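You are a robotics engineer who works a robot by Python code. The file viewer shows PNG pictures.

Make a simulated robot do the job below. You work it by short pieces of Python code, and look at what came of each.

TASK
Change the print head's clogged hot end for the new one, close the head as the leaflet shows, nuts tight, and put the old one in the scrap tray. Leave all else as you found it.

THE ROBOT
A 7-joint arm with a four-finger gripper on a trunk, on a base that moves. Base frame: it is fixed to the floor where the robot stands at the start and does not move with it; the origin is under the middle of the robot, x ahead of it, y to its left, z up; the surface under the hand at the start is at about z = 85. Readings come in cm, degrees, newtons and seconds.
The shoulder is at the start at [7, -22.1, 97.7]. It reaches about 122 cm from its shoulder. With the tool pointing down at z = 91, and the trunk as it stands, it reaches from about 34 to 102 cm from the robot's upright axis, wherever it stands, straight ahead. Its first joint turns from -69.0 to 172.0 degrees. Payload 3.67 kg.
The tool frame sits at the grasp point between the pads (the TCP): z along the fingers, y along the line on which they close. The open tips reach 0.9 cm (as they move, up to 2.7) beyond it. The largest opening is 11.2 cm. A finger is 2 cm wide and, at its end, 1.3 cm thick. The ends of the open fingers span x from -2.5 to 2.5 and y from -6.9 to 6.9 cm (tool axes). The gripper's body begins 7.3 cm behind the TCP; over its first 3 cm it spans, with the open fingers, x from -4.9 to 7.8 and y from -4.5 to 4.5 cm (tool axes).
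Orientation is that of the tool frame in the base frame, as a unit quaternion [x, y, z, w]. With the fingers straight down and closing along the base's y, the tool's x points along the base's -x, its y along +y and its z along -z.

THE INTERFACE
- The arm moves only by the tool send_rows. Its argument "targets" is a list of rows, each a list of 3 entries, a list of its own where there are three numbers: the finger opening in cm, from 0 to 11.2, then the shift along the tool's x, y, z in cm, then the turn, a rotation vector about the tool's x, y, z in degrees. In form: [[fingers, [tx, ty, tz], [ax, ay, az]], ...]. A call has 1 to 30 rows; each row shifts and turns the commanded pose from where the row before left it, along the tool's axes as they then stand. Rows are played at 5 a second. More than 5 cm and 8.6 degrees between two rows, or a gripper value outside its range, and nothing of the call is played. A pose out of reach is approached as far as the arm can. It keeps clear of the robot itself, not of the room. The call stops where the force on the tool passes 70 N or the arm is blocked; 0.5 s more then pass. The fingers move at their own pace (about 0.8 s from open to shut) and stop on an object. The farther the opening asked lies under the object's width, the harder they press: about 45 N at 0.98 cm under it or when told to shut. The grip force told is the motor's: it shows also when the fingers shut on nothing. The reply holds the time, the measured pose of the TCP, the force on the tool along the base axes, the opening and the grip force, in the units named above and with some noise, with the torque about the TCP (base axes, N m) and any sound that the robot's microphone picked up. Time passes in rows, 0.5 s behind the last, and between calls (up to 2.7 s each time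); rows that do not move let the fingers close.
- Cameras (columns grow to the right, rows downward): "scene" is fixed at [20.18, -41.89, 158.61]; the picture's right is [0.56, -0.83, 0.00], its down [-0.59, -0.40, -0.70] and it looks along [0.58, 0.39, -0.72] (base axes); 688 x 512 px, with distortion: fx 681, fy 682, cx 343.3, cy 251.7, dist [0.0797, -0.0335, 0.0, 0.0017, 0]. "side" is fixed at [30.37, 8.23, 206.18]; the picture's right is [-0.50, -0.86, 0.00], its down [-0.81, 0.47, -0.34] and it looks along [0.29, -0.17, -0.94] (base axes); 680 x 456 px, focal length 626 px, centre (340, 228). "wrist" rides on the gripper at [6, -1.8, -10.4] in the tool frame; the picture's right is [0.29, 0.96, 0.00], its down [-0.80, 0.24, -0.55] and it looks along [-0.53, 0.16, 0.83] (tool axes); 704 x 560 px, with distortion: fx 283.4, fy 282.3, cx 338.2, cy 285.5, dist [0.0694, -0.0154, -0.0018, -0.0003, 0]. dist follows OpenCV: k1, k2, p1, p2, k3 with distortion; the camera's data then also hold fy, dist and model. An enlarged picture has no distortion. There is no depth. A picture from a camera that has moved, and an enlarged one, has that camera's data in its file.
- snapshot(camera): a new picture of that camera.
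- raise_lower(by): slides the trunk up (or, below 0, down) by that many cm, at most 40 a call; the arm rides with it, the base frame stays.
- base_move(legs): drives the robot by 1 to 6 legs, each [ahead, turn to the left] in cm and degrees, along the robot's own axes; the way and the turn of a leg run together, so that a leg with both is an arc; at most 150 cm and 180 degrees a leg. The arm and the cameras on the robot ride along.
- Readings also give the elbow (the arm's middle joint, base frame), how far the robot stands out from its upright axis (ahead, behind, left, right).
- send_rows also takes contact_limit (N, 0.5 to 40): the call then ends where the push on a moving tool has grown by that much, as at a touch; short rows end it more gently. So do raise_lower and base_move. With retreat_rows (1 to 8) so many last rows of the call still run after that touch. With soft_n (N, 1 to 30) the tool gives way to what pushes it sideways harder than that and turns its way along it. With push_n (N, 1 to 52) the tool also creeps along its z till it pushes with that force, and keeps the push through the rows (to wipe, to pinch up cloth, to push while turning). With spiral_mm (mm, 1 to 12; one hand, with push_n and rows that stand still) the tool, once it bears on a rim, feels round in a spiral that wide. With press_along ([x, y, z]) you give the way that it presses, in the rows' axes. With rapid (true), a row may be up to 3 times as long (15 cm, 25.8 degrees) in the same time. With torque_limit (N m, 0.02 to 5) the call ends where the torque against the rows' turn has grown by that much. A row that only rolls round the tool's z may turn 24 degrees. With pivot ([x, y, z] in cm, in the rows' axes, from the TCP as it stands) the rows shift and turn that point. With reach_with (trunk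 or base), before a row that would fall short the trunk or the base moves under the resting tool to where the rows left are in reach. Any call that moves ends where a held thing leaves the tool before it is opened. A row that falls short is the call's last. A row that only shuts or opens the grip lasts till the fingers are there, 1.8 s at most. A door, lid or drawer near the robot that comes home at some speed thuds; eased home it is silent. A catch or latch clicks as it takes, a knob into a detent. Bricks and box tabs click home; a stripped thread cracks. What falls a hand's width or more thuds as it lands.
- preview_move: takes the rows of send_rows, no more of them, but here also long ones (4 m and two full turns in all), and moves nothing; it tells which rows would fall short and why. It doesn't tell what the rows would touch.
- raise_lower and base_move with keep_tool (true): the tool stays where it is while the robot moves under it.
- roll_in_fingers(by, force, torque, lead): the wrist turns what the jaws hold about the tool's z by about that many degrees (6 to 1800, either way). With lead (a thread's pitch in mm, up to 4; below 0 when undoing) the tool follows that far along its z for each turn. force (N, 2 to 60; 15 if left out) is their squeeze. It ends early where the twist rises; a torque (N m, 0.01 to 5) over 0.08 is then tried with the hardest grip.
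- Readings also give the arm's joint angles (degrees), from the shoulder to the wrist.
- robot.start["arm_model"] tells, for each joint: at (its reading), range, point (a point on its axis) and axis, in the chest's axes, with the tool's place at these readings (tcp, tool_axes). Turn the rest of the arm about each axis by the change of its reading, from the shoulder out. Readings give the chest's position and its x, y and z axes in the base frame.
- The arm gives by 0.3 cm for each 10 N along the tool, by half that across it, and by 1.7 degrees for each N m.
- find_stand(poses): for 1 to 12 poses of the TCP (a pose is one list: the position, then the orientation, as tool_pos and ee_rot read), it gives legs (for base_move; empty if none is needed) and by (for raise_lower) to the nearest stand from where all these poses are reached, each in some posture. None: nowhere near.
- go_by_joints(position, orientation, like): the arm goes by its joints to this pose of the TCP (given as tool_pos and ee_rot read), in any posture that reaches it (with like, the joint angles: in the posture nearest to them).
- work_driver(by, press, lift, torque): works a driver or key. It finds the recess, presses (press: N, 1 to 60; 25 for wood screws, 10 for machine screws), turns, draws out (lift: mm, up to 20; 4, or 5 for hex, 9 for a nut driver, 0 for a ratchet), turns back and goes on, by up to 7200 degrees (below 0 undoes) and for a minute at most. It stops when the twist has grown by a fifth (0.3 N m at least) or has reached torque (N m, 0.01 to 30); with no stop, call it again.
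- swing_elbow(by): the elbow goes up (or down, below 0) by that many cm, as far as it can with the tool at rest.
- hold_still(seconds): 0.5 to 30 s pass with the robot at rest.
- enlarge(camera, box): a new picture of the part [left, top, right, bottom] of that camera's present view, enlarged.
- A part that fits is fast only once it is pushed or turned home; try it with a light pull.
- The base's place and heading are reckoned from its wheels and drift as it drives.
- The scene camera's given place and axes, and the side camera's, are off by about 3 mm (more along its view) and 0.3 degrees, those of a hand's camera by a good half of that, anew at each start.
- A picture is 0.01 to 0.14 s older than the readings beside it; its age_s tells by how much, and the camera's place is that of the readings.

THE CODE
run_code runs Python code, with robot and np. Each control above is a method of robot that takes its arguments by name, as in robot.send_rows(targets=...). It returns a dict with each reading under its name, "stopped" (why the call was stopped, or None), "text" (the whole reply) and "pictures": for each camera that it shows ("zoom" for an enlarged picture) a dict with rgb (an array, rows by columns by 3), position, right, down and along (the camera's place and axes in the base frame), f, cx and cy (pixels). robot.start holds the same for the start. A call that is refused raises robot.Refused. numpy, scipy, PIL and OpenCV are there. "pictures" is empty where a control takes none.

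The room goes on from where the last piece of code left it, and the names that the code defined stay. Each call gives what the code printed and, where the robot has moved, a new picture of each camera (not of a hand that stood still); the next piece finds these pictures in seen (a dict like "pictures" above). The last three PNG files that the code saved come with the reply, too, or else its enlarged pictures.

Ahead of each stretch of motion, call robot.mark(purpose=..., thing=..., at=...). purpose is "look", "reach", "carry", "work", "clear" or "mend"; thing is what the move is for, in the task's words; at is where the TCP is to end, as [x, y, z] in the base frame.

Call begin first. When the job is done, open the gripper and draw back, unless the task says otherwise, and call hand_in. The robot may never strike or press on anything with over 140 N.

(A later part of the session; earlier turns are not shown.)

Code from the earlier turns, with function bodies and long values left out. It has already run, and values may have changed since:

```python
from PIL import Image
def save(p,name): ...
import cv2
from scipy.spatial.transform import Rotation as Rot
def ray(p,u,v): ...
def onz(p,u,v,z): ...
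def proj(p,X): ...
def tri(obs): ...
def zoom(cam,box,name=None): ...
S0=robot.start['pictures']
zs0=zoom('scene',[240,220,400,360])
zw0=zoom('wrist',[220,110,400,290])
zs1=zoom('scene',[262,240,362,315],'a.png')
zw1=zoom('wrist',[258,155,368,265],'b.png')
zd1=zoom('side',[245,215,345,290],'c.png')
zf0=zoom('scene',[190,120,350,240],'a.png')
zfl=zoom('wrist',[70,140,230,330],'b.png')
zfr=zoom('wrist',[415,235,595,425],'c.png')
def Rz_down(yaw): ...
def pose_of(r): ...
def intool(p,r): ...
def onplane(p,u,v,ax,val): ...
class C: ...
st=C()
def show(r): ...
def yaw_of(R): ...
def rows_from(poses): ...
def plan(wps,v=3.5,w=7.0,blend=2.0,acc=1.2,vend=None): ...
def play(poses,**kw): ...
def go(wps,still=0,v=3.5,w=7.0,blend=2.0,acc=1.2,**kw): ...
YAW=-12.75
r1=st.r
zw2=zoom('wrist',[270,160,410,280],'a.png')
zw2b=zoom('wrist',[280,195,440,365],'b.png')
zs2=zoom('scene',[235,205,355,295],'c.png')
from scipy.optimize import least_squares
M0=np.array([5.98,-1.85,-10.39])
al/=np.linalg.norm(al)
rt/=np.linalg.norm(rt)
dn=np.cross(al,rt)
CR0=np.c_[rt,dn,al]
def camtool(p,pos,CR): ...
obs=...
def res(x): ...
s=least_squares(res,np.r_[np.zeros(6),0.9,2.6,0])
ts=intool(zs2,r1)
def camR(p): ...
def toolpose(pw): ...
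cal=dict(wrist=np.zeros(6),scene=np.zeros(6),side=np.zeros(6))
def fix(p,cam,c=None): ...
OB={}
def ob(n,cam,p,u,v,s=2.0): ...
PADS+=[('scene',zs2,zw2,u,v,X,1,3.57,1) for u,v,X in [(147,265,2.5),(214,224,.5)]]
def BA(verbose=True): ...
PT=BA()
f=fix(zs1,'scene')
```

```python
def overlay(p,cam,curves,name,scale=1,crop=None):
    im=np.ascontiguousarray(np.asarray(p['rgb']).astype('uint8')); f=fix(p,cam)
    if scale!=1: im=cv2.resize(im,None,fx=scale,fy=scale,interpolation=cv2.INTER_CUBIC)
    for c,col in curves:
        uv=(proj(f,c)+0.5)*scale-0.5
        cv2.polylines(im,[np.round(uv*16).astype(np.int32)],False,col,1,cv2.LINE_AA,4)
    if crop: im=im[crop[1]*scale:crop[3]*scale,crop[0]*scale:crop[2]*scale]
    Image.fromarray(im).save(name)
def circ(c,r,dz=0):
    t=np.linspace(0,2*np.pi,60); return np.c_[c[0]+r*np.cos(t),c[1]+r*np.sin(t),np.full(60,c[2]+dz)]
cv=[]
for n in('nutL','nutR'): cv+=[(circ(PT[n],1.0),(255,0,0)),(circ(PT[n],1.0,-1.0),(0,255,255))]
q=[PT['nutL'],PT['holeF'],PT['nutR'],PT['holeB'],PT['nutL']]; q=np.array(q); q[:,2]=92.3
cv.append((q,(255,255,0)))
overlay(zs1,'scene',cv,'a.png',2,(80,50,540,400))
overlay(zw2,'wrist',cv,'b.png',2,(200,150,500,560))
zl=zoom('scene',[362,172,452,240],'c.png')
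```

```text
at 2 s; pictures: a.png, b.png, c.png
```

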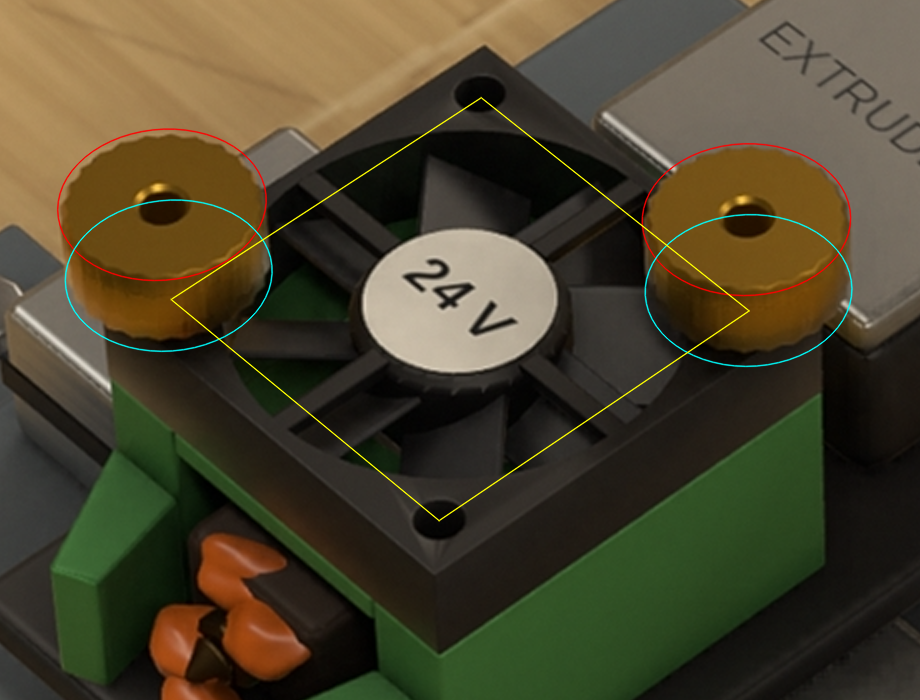

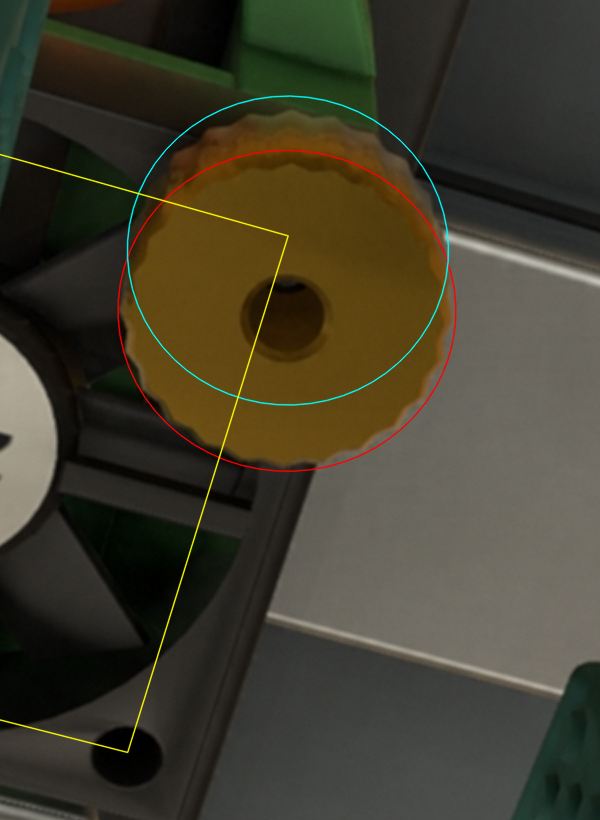

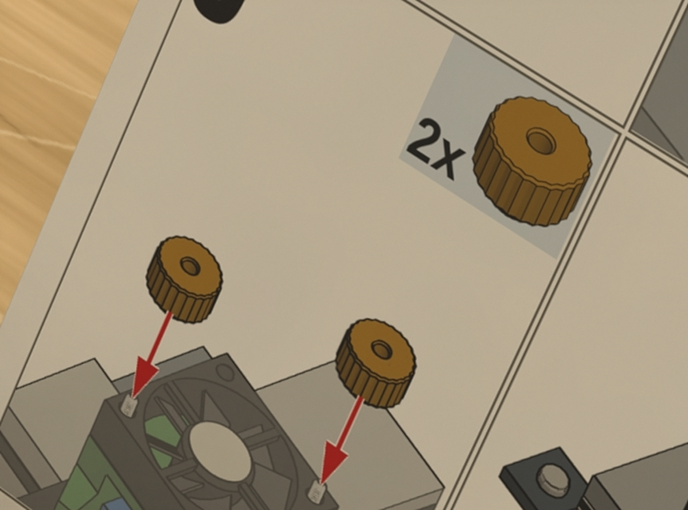

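```python
def wp(): return robot.snapshot(camera='wrist')['pictures']['wrist']
def now():
    P,R=toolpose(wp()); return P,Rot.from_matrix(R)
def rep():
    P,R=now(); print('true',P,'true-cmd',P-st.P,'rot',(R*st.R.inv()).as_rotvec(degrees=True)); return P,R
robot.mark(purpose='reach',thing='front nut',at=[66.35,-0.76,95.3])
r=go([([66.43,-0.77,95.43],YAW,2.9)],v=1.0,still=2,contact_limit=8)
rep()
zw3=zoom('wrist',[290,190,400,290],'a.png')
zs3=zoom('scene',[250,225,350,300],'b.png')
zd3=zoom('side',[245,215,345,290],'c.png')
f=fix(zw3,'wrist'); print(proj(f,PT['nutL']))
```

```text
{'stopped': None, 'time_s': 3.8, 'tool_pos': [66.48, -0.92, 95.39], 'ee_rot': [0.113, 0.994, -0.002, 0.0], 'ft_force': [-0.6, 0.0, -0.2], 'ft_torque': [0.03, -0.01, 0.0], 'grip_width': 2.85, 'finger_force': 0.0, 'joint angles': [158.0, -5.3, 20.2, 105.7, -3.7, -52.0, 35.9]}
  meas-cmd [ 0.05 -0.15 -0.04] rot [-0.228  0.025 -0.221] yaw -12.97
   ['mean force: [-0.25, -0.38, 0.02]', "joints allow a turn about the tool's z of: [40.0, -260.0]"]
true [66.629 -0.735 95.431] true-cmd [0.199 0.035 0.001] rot [-0.049  0.075 -0.191]
[[311.689 317.43 ]]
at 4 s; pictures: scene, wrist, side, a.png, b.png, c.png
```

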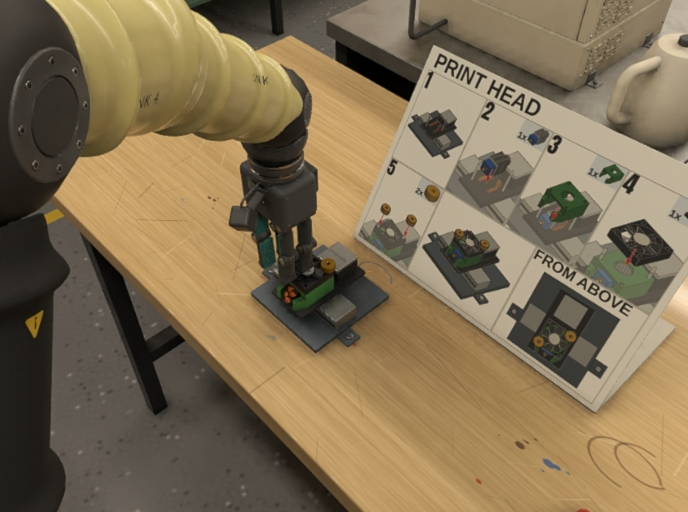

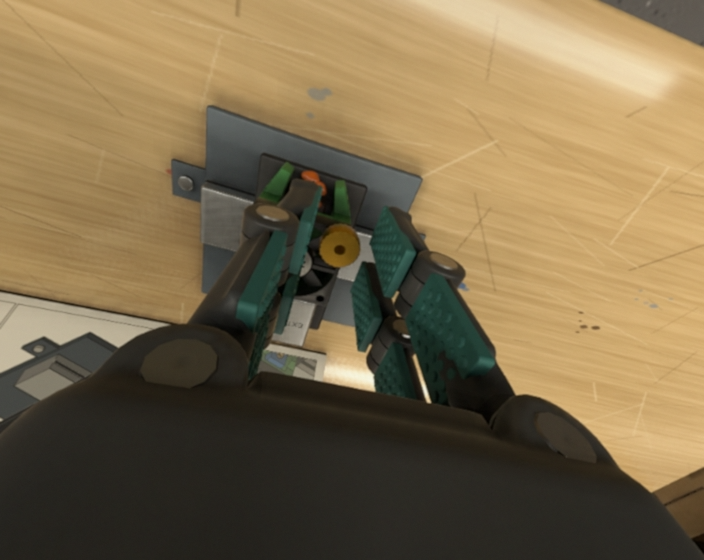

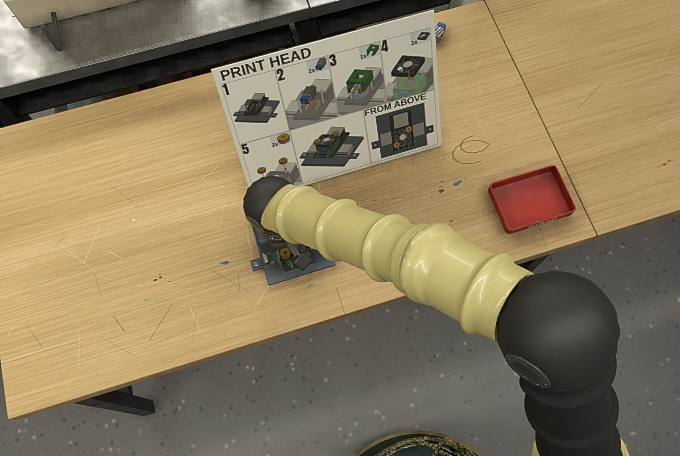

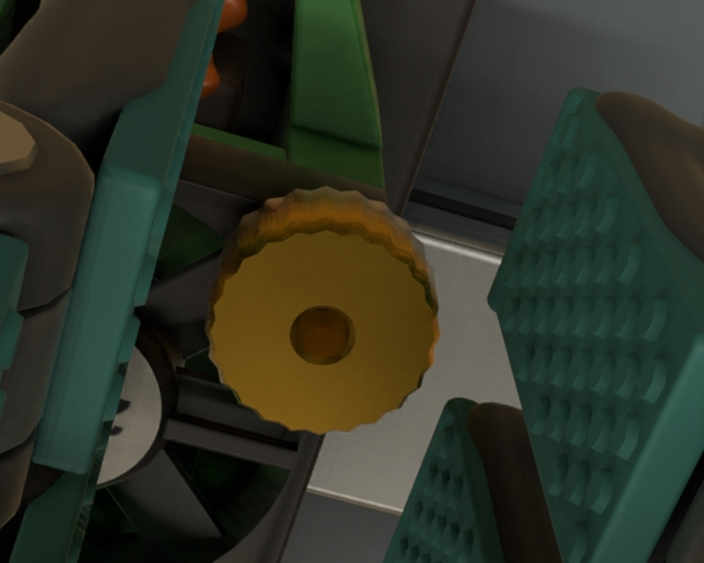

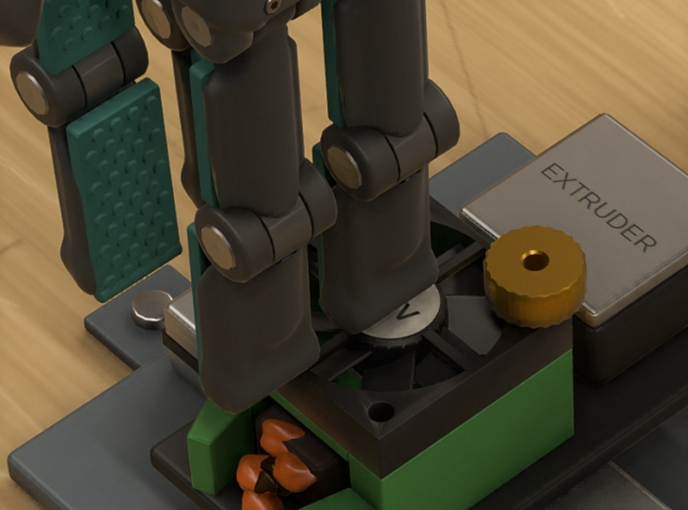

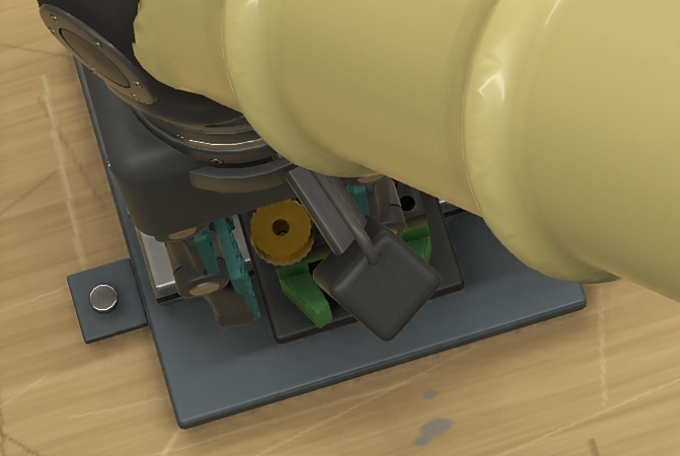

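```python
def tcam(p):
    c=cal['wrist']; return camtool(p,M0+c[:3],Rot.from_rotvec(c[3:6],degrees=True).as_matrix()@CR0)
for p,c,l,rr,Pc in [(zw1,(494,328),(437,328),(551,328),[63.55,-1.8,107.7]),(zw2,(342,308),(261,305),(425,308),[66.46,-0.75,98.53]),(zw3,(322,334),(206,330),(439,334),[66.48,-0.79,95.39])]:
    t=tcam(p)
    for zt in (93.4,93.6):
        z=Pc[2]-zt
        print(zt,onz(t,*c,z),np.linalg.norm(onz(t,*l,z)-onz(t,*rr,z)))
t=tcam(zw3)
for uv in [(572,88),(488,303),(450,399)]: print(onplane(t,*uv,1,2.88/2+0.04))
```

```text
93.4 [-2.903  1.081 14.3  ] 1.9813700463982682
93.6 [-2.831  1.058 14.1  ] 1.9652626607613135
93.4 [-0.041 -0.005  5.13 ] 1.9814908885164537
93.6 [ 0.036 -0.027  4.93 ] 1.955810613388582
93.4 [0.061 0.065 1.99 ] 1.9761219590370778
93.6 [0.155 0.036 1.79 ] 1.943968999669791
[2.455 1.48  2.704]
[0.458 1.48  2.664]
[-0.548  1.48   2.661]
at 4 s; pictures: none, as the robot has not moved
```

```python
robot.mark(purpose='work',thing='front nut',at=[66.45,-0.72,95.5])
Pn=st.P+st.R.apply([0.04,0.06,0.1])
r=play([(Pn,st.R,2.2),(Pn,st.R,1.4),(Pn,st.R,1.4),(Pn,st.R,1.4)])
PnutL=Pn.copy()
zw4=zoom('wrist',[290,190,400,290],'a.png')
if np.linalg.norm(r['ft_force'])<10:
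    r=robot.roll_in_fingers(by=-540,force=25,torque=0.6,lead=-1.0); st.r=r; print(r['text'])
    zw5=zoom('wrist',[290,190,400,290],'b.png')
    zs5=zoom('scene',[250,225,350,300],'c.png')
```

```text
{'stopped': None, 'time_s': 4.7, 'tool_pos': [66.41, -0.71, 95.35], 'ee_rot': [0.113, 0.994, -0.001, -0.001], 'ft_force': [-0.1, 0.2, 2.4], 'ft_torque': [-0.02, 0.02, -0.02], 'grip_width': 1.76, 'finger_force': 14.6, 'joint angles': [158.0, -5.3, 20.3, 105.7, -3.7, -52.0, 35.9]}
  meas-cmd [ 0.006 -0.007  0.02 ] rot [-0.101  0.127 -0.221] yaw -12.97
   ['mean force: [-0.34, 0.07, 3.11]', "joints allow a turn about the tool's z of: [40.0, -260.0]"]
time_s: 39.2
tool_pos: [66.47, -0.7, 95.5]
ee_rot: [0.995, -0.104, 0.004, 0.001]
ft_force: [0.0, -0.2, 0.4]
mean force: [-0.01, 0.07, 0.19]
ft_torque: [0.0, 0.02, -0.02]
grip_width: 2.55
finger_force: 0.1
joint angles: [141.9, 19.2, 47.6, 106.0, -44.5, -65.0, -110.8]
elbow: [39.56, -36.8, 135.43]
trunk travel left (down, up): [-42.5, 41.5]
robot x, y, heading: [0.05, -0.08, 0.1]
stands out: [75.3, 28.0, 30.0, 45.6]
chest position: [0.04, -0.06, 97.78]
chest axes: [[1.0, 0.0, -0.0002], [0.0, 1.0, 0.0003], [0.0002, -0.0003, 1.0]]
fingers rolled: -540.0
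strokes: 4
at 39 s; pictures: scene, wrist, side, a.png, b.png, c.png
```

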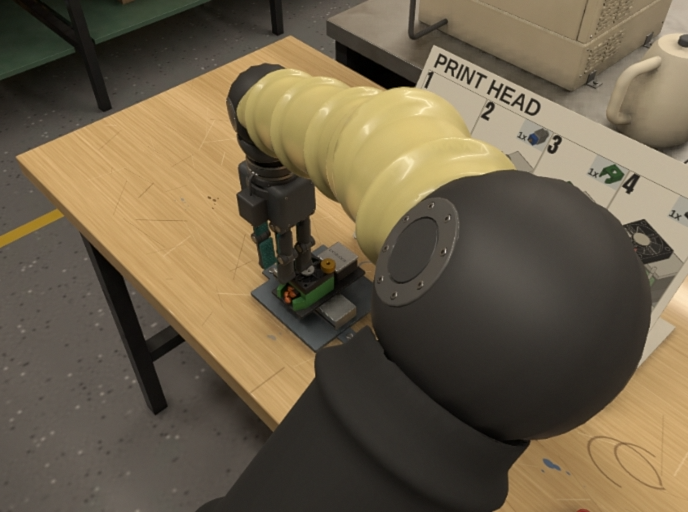

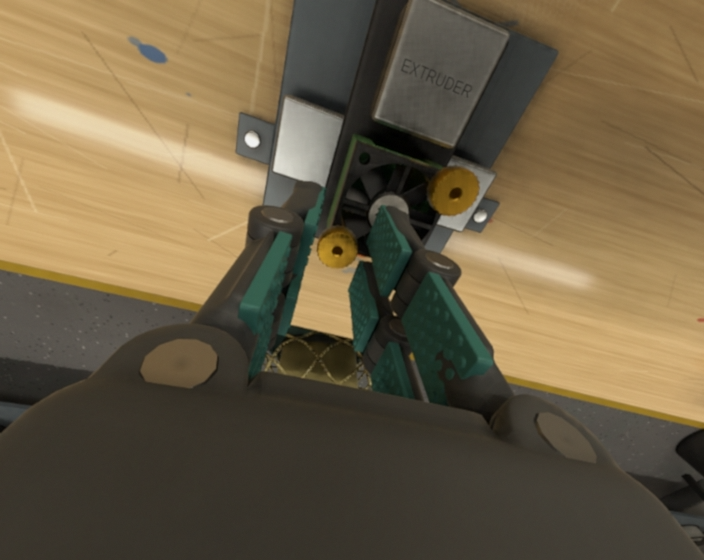

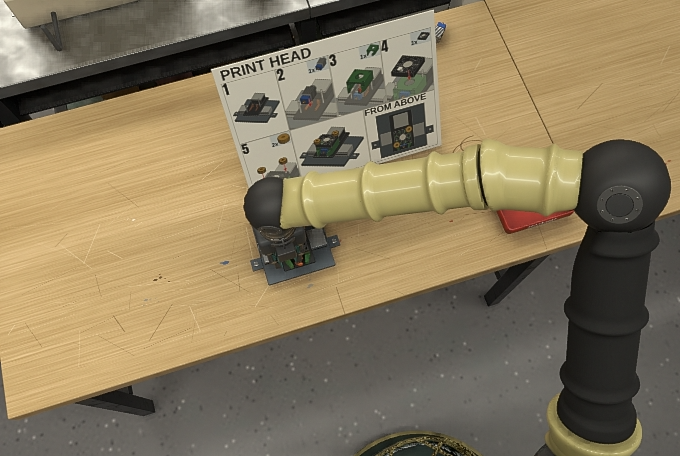

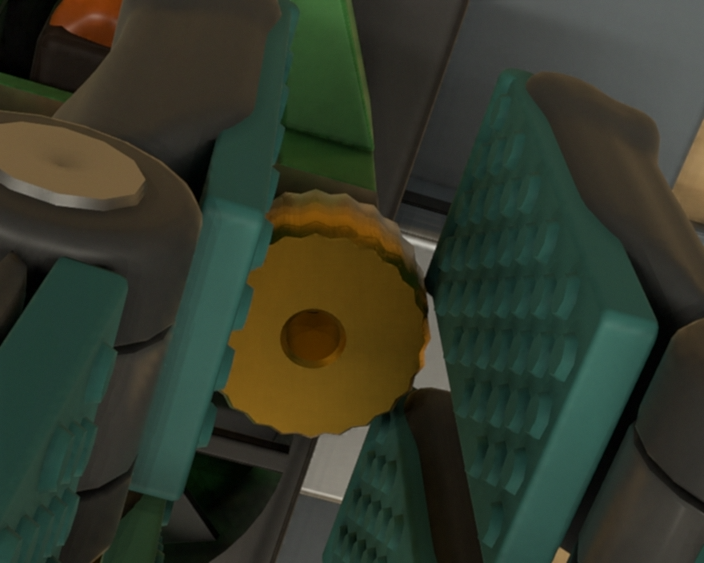

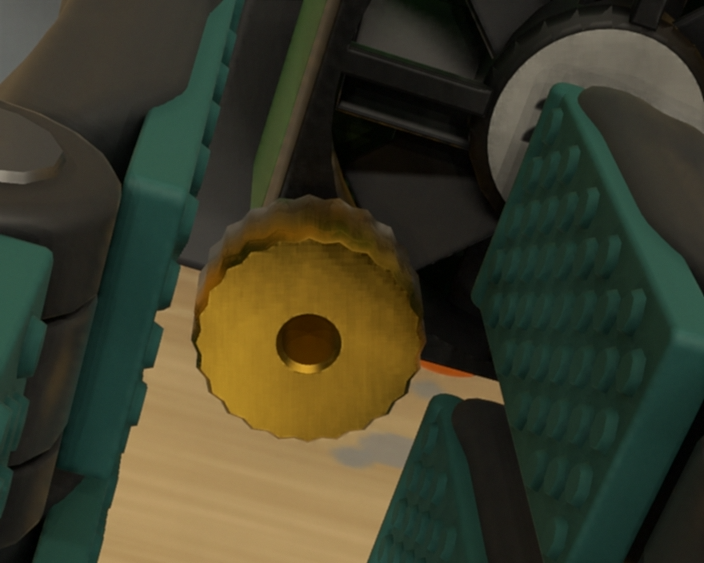

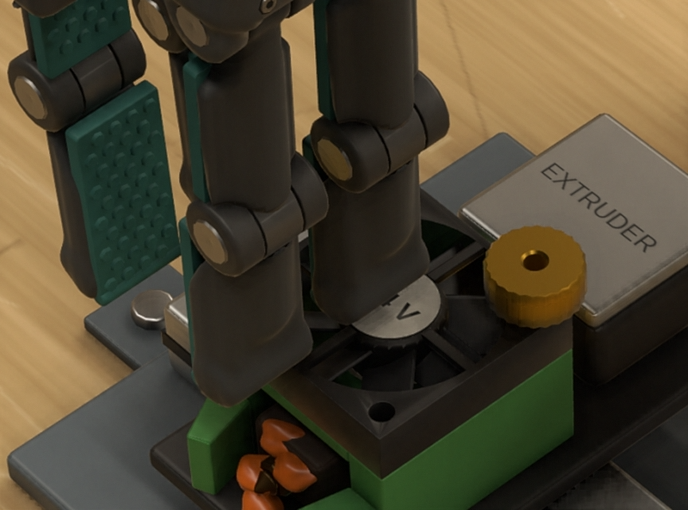

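```python
zw5b=zoom('wrist',[320,110,510,260],'a.png'); r5=st.r
r=robot.roll_in_fingers(by=-1800,force=20,torque=0.6,lead=-1.0); st.r=r; print(r['text'])
zw6=zoom('wrist',[290,190,400,290],'b.png')
zs6=zoom('scene',[250,225,350,300],'c.png')
```

```text
time_s: 99.6
tool_pos: [66.32, -0.58, 96.37]
ee_rot: [0.94, 0.341, 0.007, 0.006]
ft_force: [0.2, -0.1, -0.5]
ft_torque: [-0.02, 0.02, 0.0]
grip_width: 1.64
finger_force: 45.1
joint angles: [138.0, 22.7, 54.1, 105.9, -50.2, -69.8, -158.1]
elbow: [41.38, -39.46, 132.82]
trunk travel left (down, up): [-42.5, 41.5]
robot x, y, heading: [0.05, -0.08, 0.1]
stands out: [72.0, 28.0, 30.0, 48.5]
chest position: [0.04, -0.07, 97.78]
chest axes: [[1.0, 0.0, -0.0002], [0.0, 1.0, 0.0004], [0.0002, -0.0004, 1.0]]
fingers rolled: -950.0
strokes: 6
stopped: it has come off its thread and is still held
at 100 s; pictures: scene, wrist, side, a.png, b.png, c.png
```

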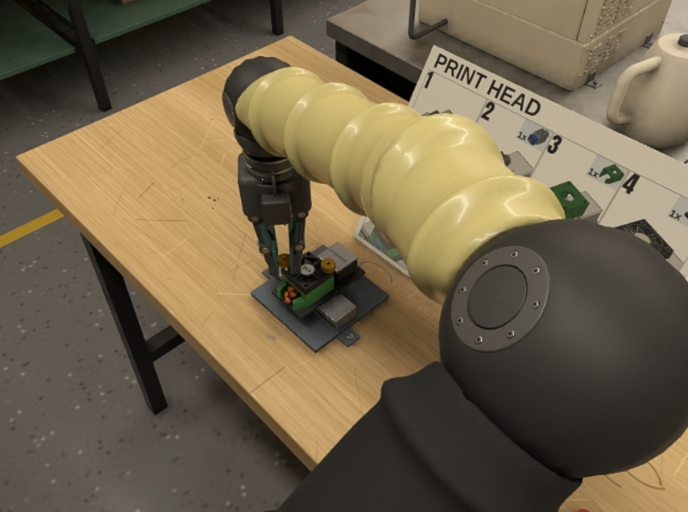

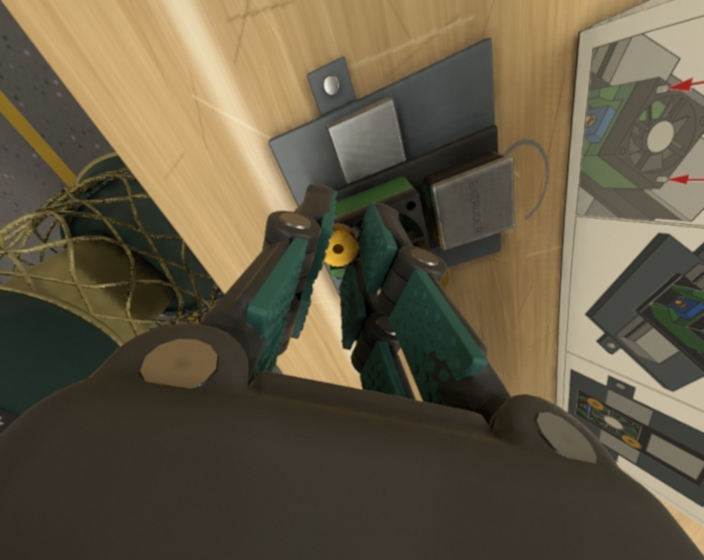

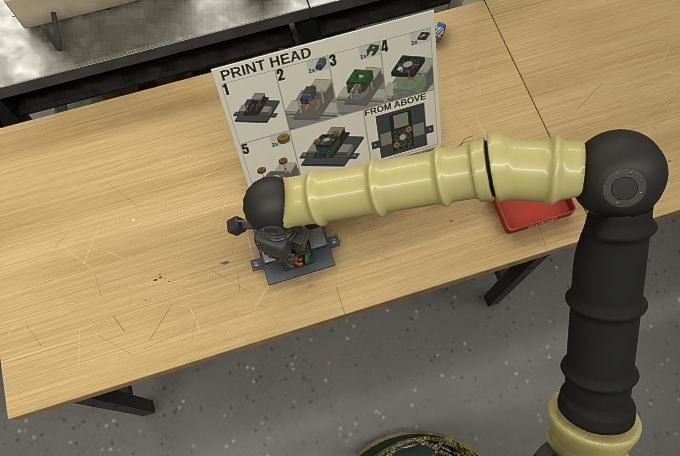

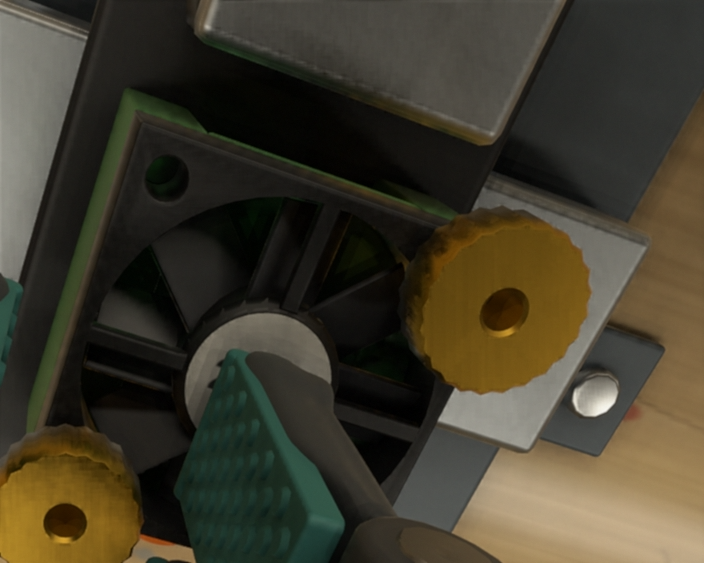

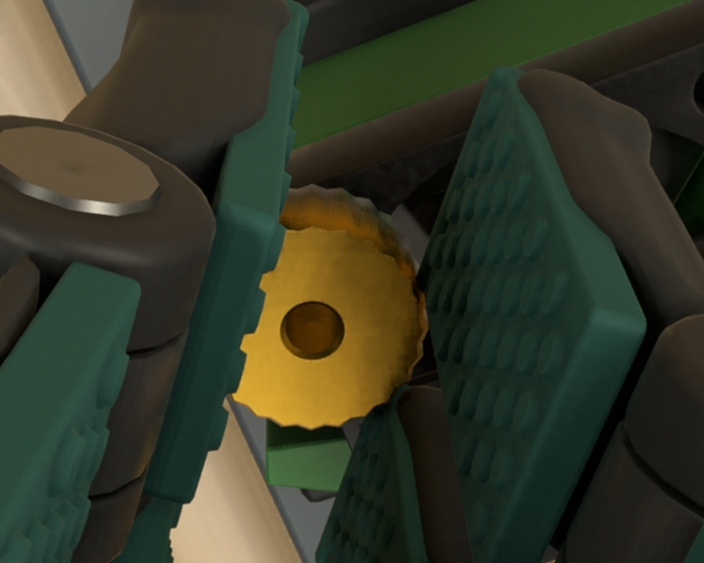

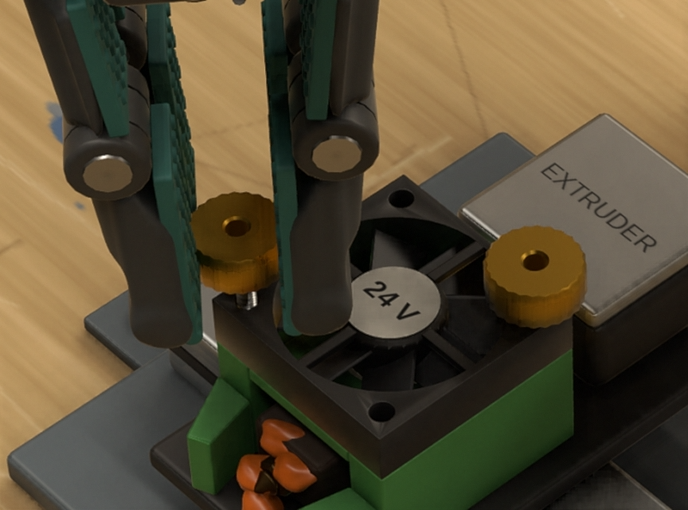

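```python
_plan=plan
def plan(wps,**kw):
    # finger orders as single steps at the start of their leg
    gs=[st.g]
    for w_ in wps: gs.append(w_[2] if len(w_)>2 and w_[2] is not None else gs[-1])
    idx=[(w_[0],w_[1] if len(w_)>1 else None,float(i+1))+tuple(w_[3:]) for i,w_ in enumerate(wps)]
    g0=st.g; st.g=0.0
    try: ps=_plan(idx,**kw)
    finally: st.g=g0
    return [(P,R,gs[min(len(wps),int(np.ceil(u-1e-6)))]) for P,R,u in ps]
def sync(r=None):
    r=r or st.r; P,R=pose_of(r); P2,R2=now()
    st.P=(P+P2)/2; st.R=Rot.concatenate([R,R2]).mean(); print('sync',P,P2,yaw_of(st.R),st.R.apply([0,0,1]))
def creep(dz,step=0.1,limit=3,g=None,**kw):
    n=int(np.ceil(abs(dz)/step-1e-6)); g=st.g if g is None else g
    return play([(st.P+[0,0,dz*(i+1)/n],st.R,g) for i in range(n)],contact_limit=limit,**kw)
sync(); st.g=0.0
NL=np.array([65.0,12.0])
robot.mark(purpose='carry',thing='front nut',at=[*NL,88.3])
p0=st.P.copy()
r=go([(p0+[0,0,2.2],None,None,1.2),([*NL,p0[2]+1.5],140),([*NL,89.0],105)],w=8.2,blend=2.5)
r=creep(-1.3)
rep()
zw7=zoom('wrist',[290,190,400,290],'b.png')
zs7=zoom('scene',[185,210,285,285],'c.png')
```

```text
sync [66.32 -0.58 96.37] [66.407 -0.657 96.373] -140.17784455166728 [ 0.017 -0.007 -1.   ]
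{'stopped': 'stopped in row 8: the held thing left the tool; the commanded pose is now the measured one', 'time_s': 101.5, 'tool_pos': [66.1, 2.98, 98.2], 'ee_rot': [0.992, 0.129, 0.003, 0.001], 'ft_force': [-0.1, -0.3, -0.1], 'ft_torque': [0.06, 0.02, -0.02], 'grip_width': 0.0, 'finger_force': 34.3, 'joint angles': [141.7, 16.7, 51.3, 103.0, -42.8, -67.9, -135.8]}
  meas-cmd [ 1.1  -9.02  9.2 ] rot [-0.333 -0.225 89.818] yaw -165.18
   ["joints allow a turn about the tool's z of: [180.0, -50.0]", 'heard: thud', 'stopped in row 8: the held thing left the tool; the commanded pose is now the measured one']
{'stopped': None, 'time_s': 104.5, 'tool_pos': [65.91, 3.15, 97.05], 'ee_rot': [0.992, 0.13, 0.003, 0.002], 'ft_force': [0.5, -0.1, -1.3], 'ft_torque': [0.02, 0.02, 0.01], 'grip_width': 0.0, 'finger_force': 33.8, 'joint angles': [141.2, 16.5, 50.8, 103.7, -43.4, -66.8, -135.5]}
  meas-cmd [-0.19  0.17  0.15] rot [-0.114 -0.015  0.113] yaw -165.07
   ["joints allow a turn about the tool's z of: [180.0, -50.0]"]
true [66.116  3.149 97.112] true-cmd [0.016 0.169 0.212] rot [-0.189  0.102 -0.045]
at 104 s; pictures: scene, wrist, side, b.png, c.png
```

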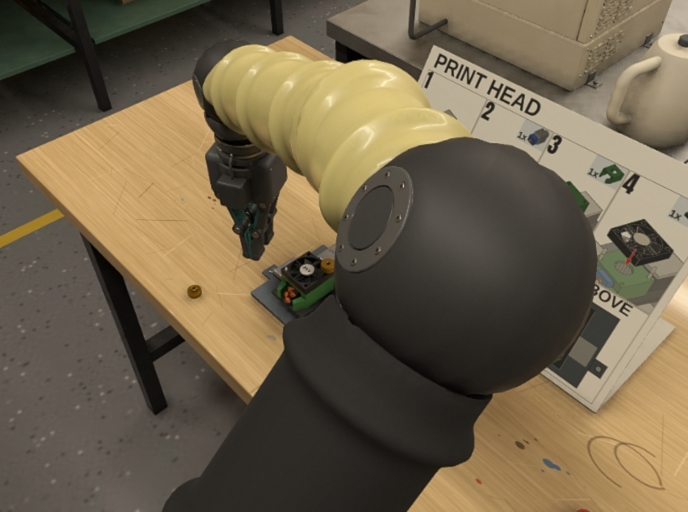

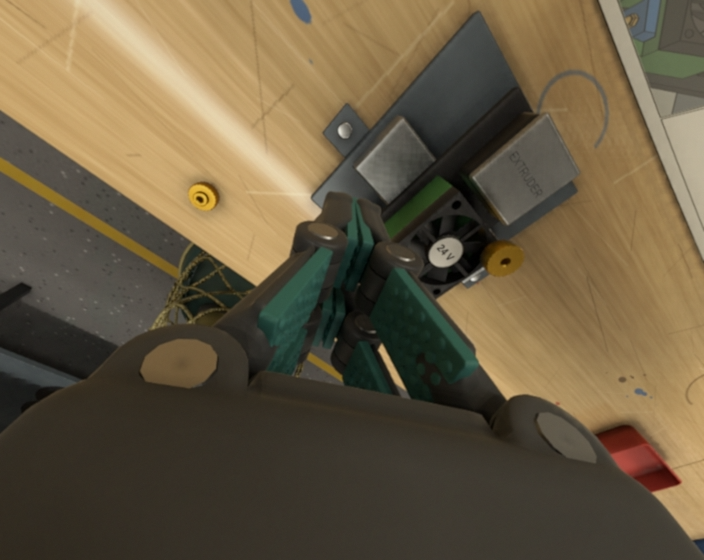

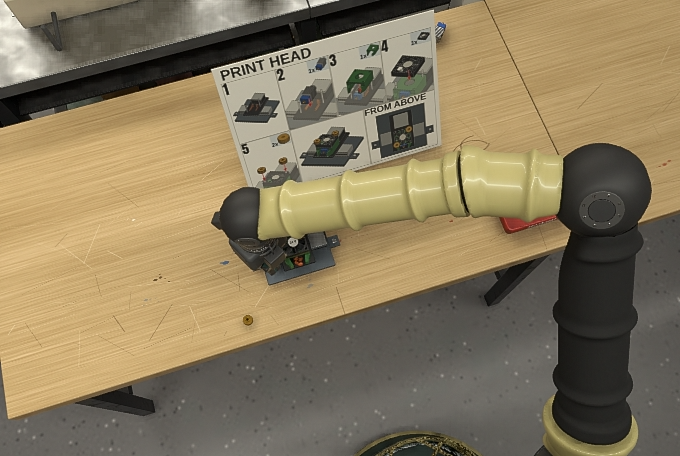

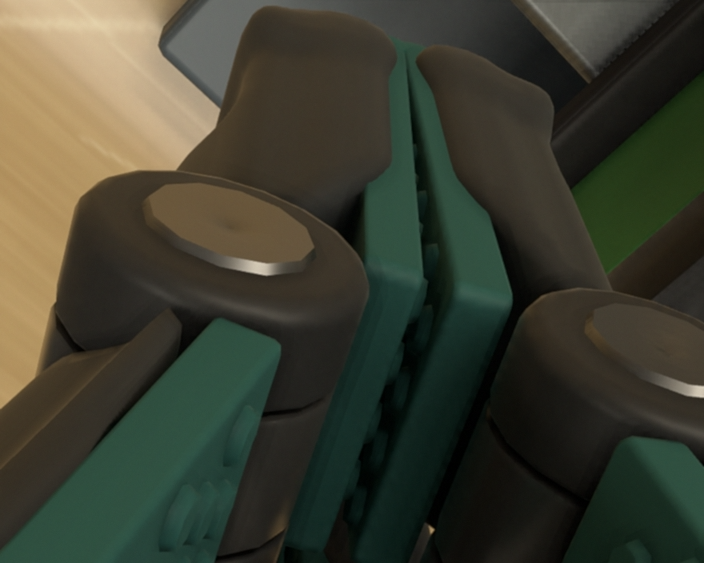

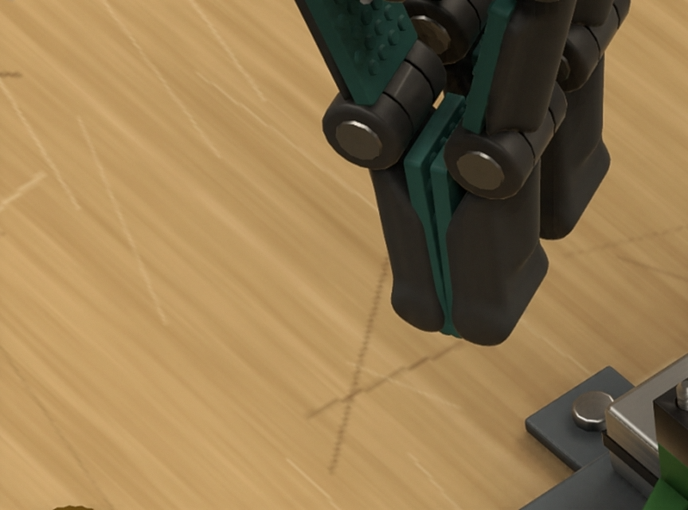

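```python
zn_w=zoom('wrist',[173,166,233,226],'a.png')
zn_s=zoom('scene',[164,268,224,314],'b.png')
zn_d=zoom('side',[218,300,278,340],'c.png')
def atxy(f,u,v,xy):
    o,d=ray(f,u,v); t=(np.array(xy[:2])-o[:2])@d[:2]/(d[:2]@d[:2]); return o+t*d
f=fix(zs6,'scene'); print('nut top when off',atxy(f,236,225,[66.4,-0.7]))
f=fix(zs1,'scene'); print('nut top when tight',atxy(f,160,152,[66.4,-0.7]))
print(tri([(tcam(zw6),312,329),(dict(position=[0,0,0],right=[1,0,0],down=[0,1,0],along=[0,0,1],f=1,cx=0,cy=0),0,0)]))
for p,uv in [(zw4,(313,339)),(zw5,(309,343)),(zw6,(312,329))]: print(onplane(tcam(p),*uv,0,0.0))
```

```text
nut top when off [66.363 -0.658 94.36 ]
nut top when tight [66.396 -0.695 93.542]
(array([-0.001, -0.003,  2.165]), array([0.003, 0.003]))
[0.    0.003 1.976]
[ 0.    -0.032  1.881]
[ 0.    -0.006  2.161]
at 104 s; pictures: a.png, b.png, c.png
```

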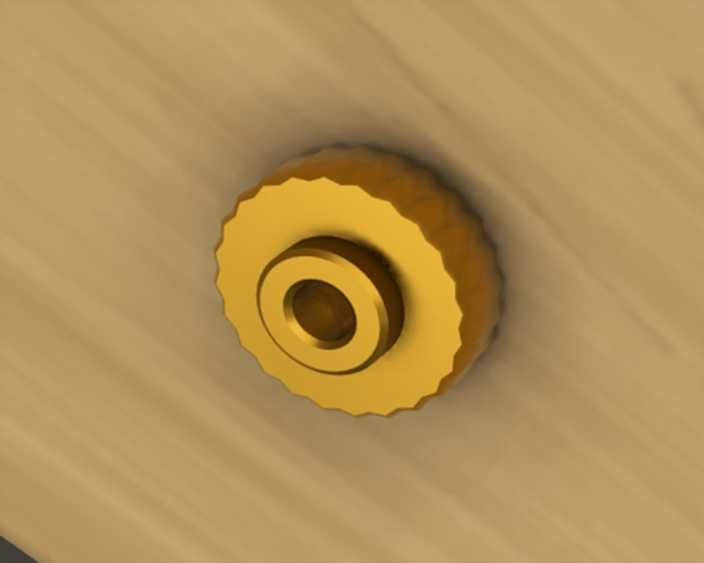

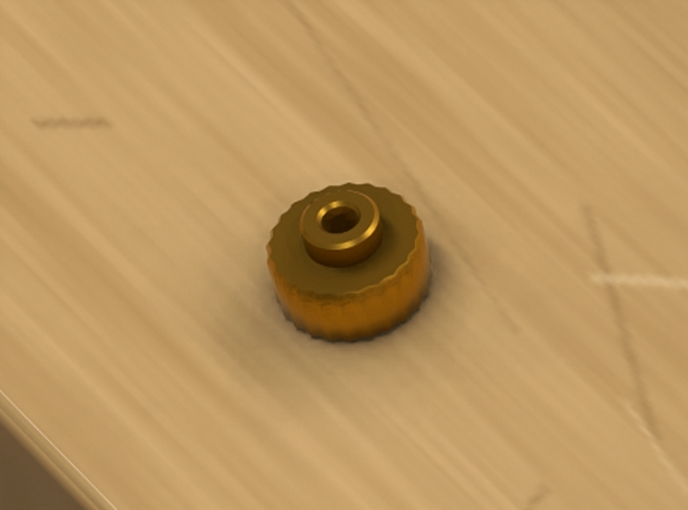

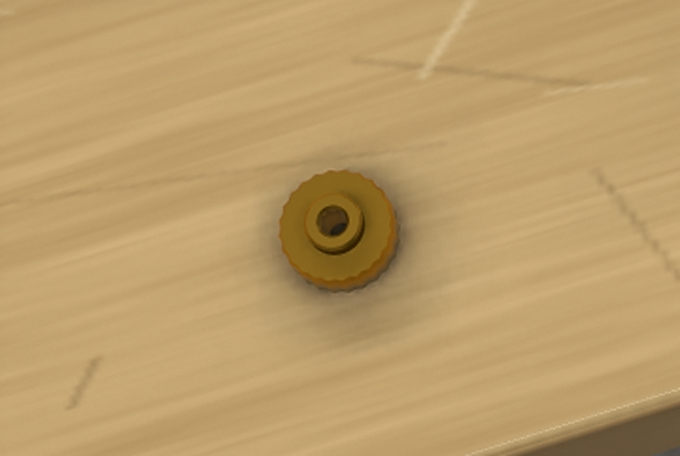

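```python
ob('nutdrop','wrist',zn_w,320,314,4);ob('nutdrop','scene',zn_s,339,216,3);ob('nutdrop','side',zn_d,333,221,3)
print(tri([(fix(p,c),u,v) for c,p,u,v,s in OB['nutdrop']]))
st.P=np.array([66.1,2.98,96.9])*0.0+ (np.array([65.91,3.15,97.05])+np.array([66.116,3.149,97.112])+np.array([66.1,2.98,96.9]))/3
NRxy=np.array([69.44,-5.475])
robot.mark(purpose='reach',thing='rear nut',at=[*NRxy,95.0])
r=go([([67.5,0,98.2],150,2.7),([*NRxy,97.6],85),([*NRxy,96.7],77.4)],w=8.3,blend=1.5,still=2)
rep()
zw8=zoom('wrist',[290,180,400,280],'b.png')
zs8=zoom('scene',[270,225,370,300],'c.png')
```

```text
(array([60.529, 11.536, 86.26 ]), array([0.043, 0.045, 0.076]))
{'stopped': None, 'time_s': 108.4, 'tool_pos': [69.4, -5.5, 96.8], 'ee_rot': [-0.625, 0.781, -0.004, -0.001], 'ft_force': [0.4, 0.4, -0.2], 'ft_torque': [-0.02, -0.03, 0.02], 'grip_width': 2.69, 'finger_force': 0.0, 'joint angles': [155.0, 3.2, 22.3, 103.2, -15.1, -55.4, -49.3]}
  meas-cmd [-0.04  -0.025  0.1  ] rot [-0.429 -0.197 -0.062] yaw 77.34
   ['mean force: [-0.43, 0.04, -0.21]', "joints allow a turn about the tool's z of: [80.0, -160.0]"]
true [69.31  -5.409 96.982] true-cmd [-0.13   0.066  0.282] rot [-0.33  -0.229 -0.181]
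at 108 s; pictures: scene, wrist, side, b.png, c.png
```

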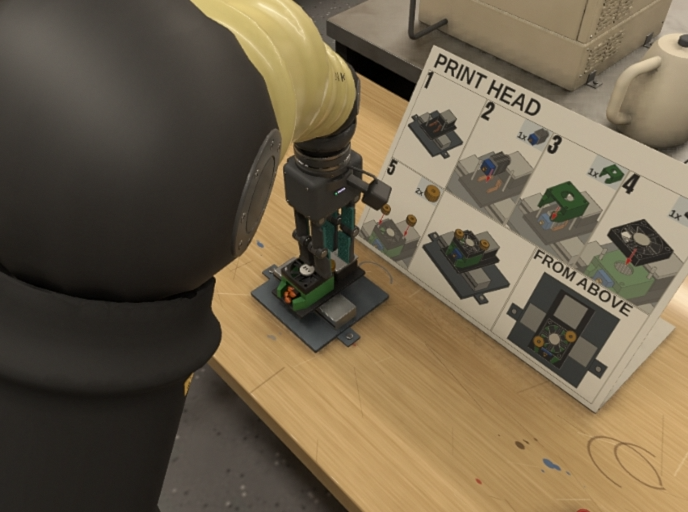

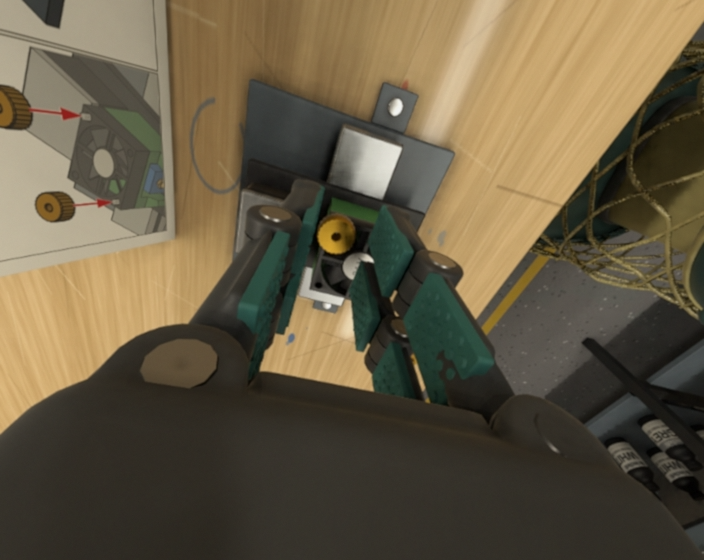

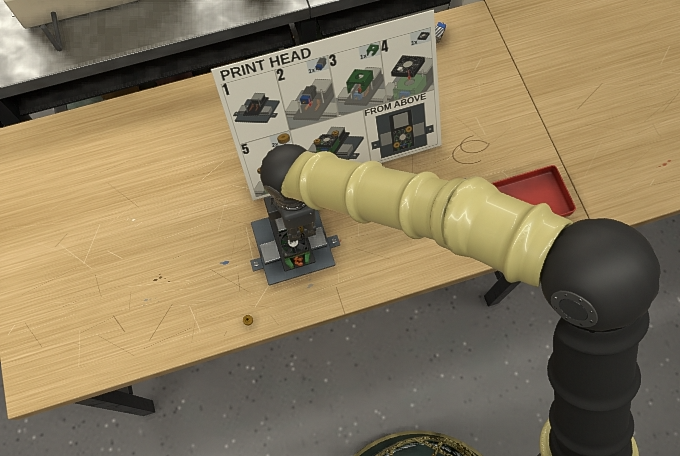

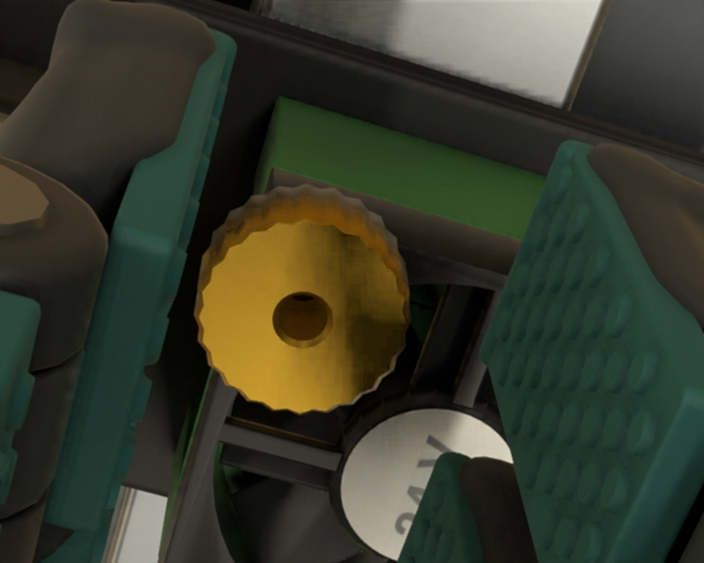

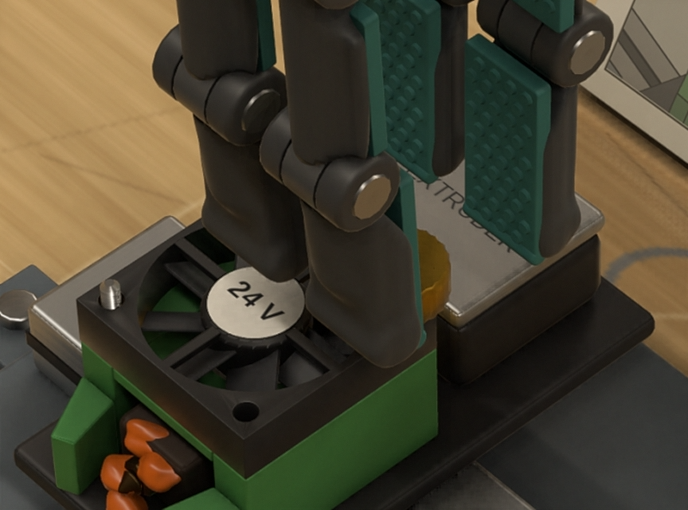

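```python
def adj(k=1.0):
    # pull my record of the commanded pose toward the two readings (free air only)
    P,R=pose_of(st.r); P2,R2=now(); Pm=(P+P2)/2; Rm=Rot.concatenate([R,R2]).mean()
    st.P=st.P+k*(Pm-st.P); st.R=Rot.from_rotvec(k*(Rm*st.R.inv()).as_rotvec())*st.R
adj(0.85)
off=onz(tcam(zw8),303,320,st.P[2]-93.35); print(st.P,off,st.P+st.R.apply(off))
print(np.linalg.norm(onz(tcam(zw8),197,316,off[2])-onz(tcam(zw8),410,320,off[2])))
tgt=st.P+st.R.apply(off)
ps=plan([([tgt[0],tgt[1],96.2],77.4),([tgt[0],tgt[1],95.25],77.4)],v=0.5,blend=0.2)
ps+=[(np.array([tgt[0],tgt[1],95.25-0.07*i]),Rz_down(77.4),st.g) for i in range(1,11)]
r=play(ps,contact_limit=2.5)
print(r['text']); rep()
zw9=zoom('wrist',[290,190,400,290],'b.png')
zs9=zoom('scene',[270,225,370,300],'c.png')
```

```text
[69.368 -5.458 96.862] [-0.022 -0.09   3.512] [69.471 -5.476 93.35 ]
1.9709606463240428
{'stopped': "stopped in row 10: the force on the tool changed by as much as was asked; the commanded pose now lies on the row's line, as far along as the tool got", 'time_s': 111.0, 'tool_pos': [69.44, -5.25, 94.89], 'ee_rot': [-0.624, 0.782, 0.001, -0.001], 'ft_force': [0.0, -0.2, 0.8], 'ft_torque': [0.0, 0.02, 0.0], 'grip_width': 2.69, 'finger_force': 0.4, 'joint angles': [153.7, 3.2, 22.1, 103.8, -15.3, -53.6, -49.2]}
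  meas-cmd [-0.031  0.226  0.34 ] rot [ 0.018  0.161 -0.223] yaw 77.18
   ["joints allow a turn about the tool's z of: [80.0, -160.0]", "stopped in row 10: the force on the tool changed by as much as was asked; the commanded pose now lies on the row's line, as far along as the tool got"]
time_s: 111.0
tool_pos: [69.44, -5.25, 94.89]
ee_rot: [-0.624, 0.782, 0.001, -0.001]
ft_force: [0.0, -0.2, 0.8]
ft_torque: [0.0, 0.02, 0.0]
grip_width: 2.69
finger_force: 0.4
joint angles: [153.7, 3.2, 22.1, 103.8, -15.3, -53.6, -49.2]
elbow: [33.26, -23.65, 142.47]
joints allow a turn about the tool's z of: [80.0, -160.0]
trunk travel left (down, up): [-42.5, 41.5]
robot x, y, heading: [0.05, -0.08, 0.1]
stands out: [76.2, 28.0, 30.0, 31.2]
chest position: [-0.07, -0.1, 97.7]
chest axes: [[1.0, 0.0, -0.0001], [0.0, 1.0, 0.0002], [0.0001, -0.0002, 1.0]]
stopped in row 10: the force on the tool changed by as much as was asked; the commanded pose now lies on the row's line, as far along as the tool got
true [69.407 -5.291 94.895] true-cmd [-0.033 -0.041  0.005] rot [ 0.025 -0.079  0.014]
at 111 s; pictures: scene, wrist, side, b.png, c.png
```

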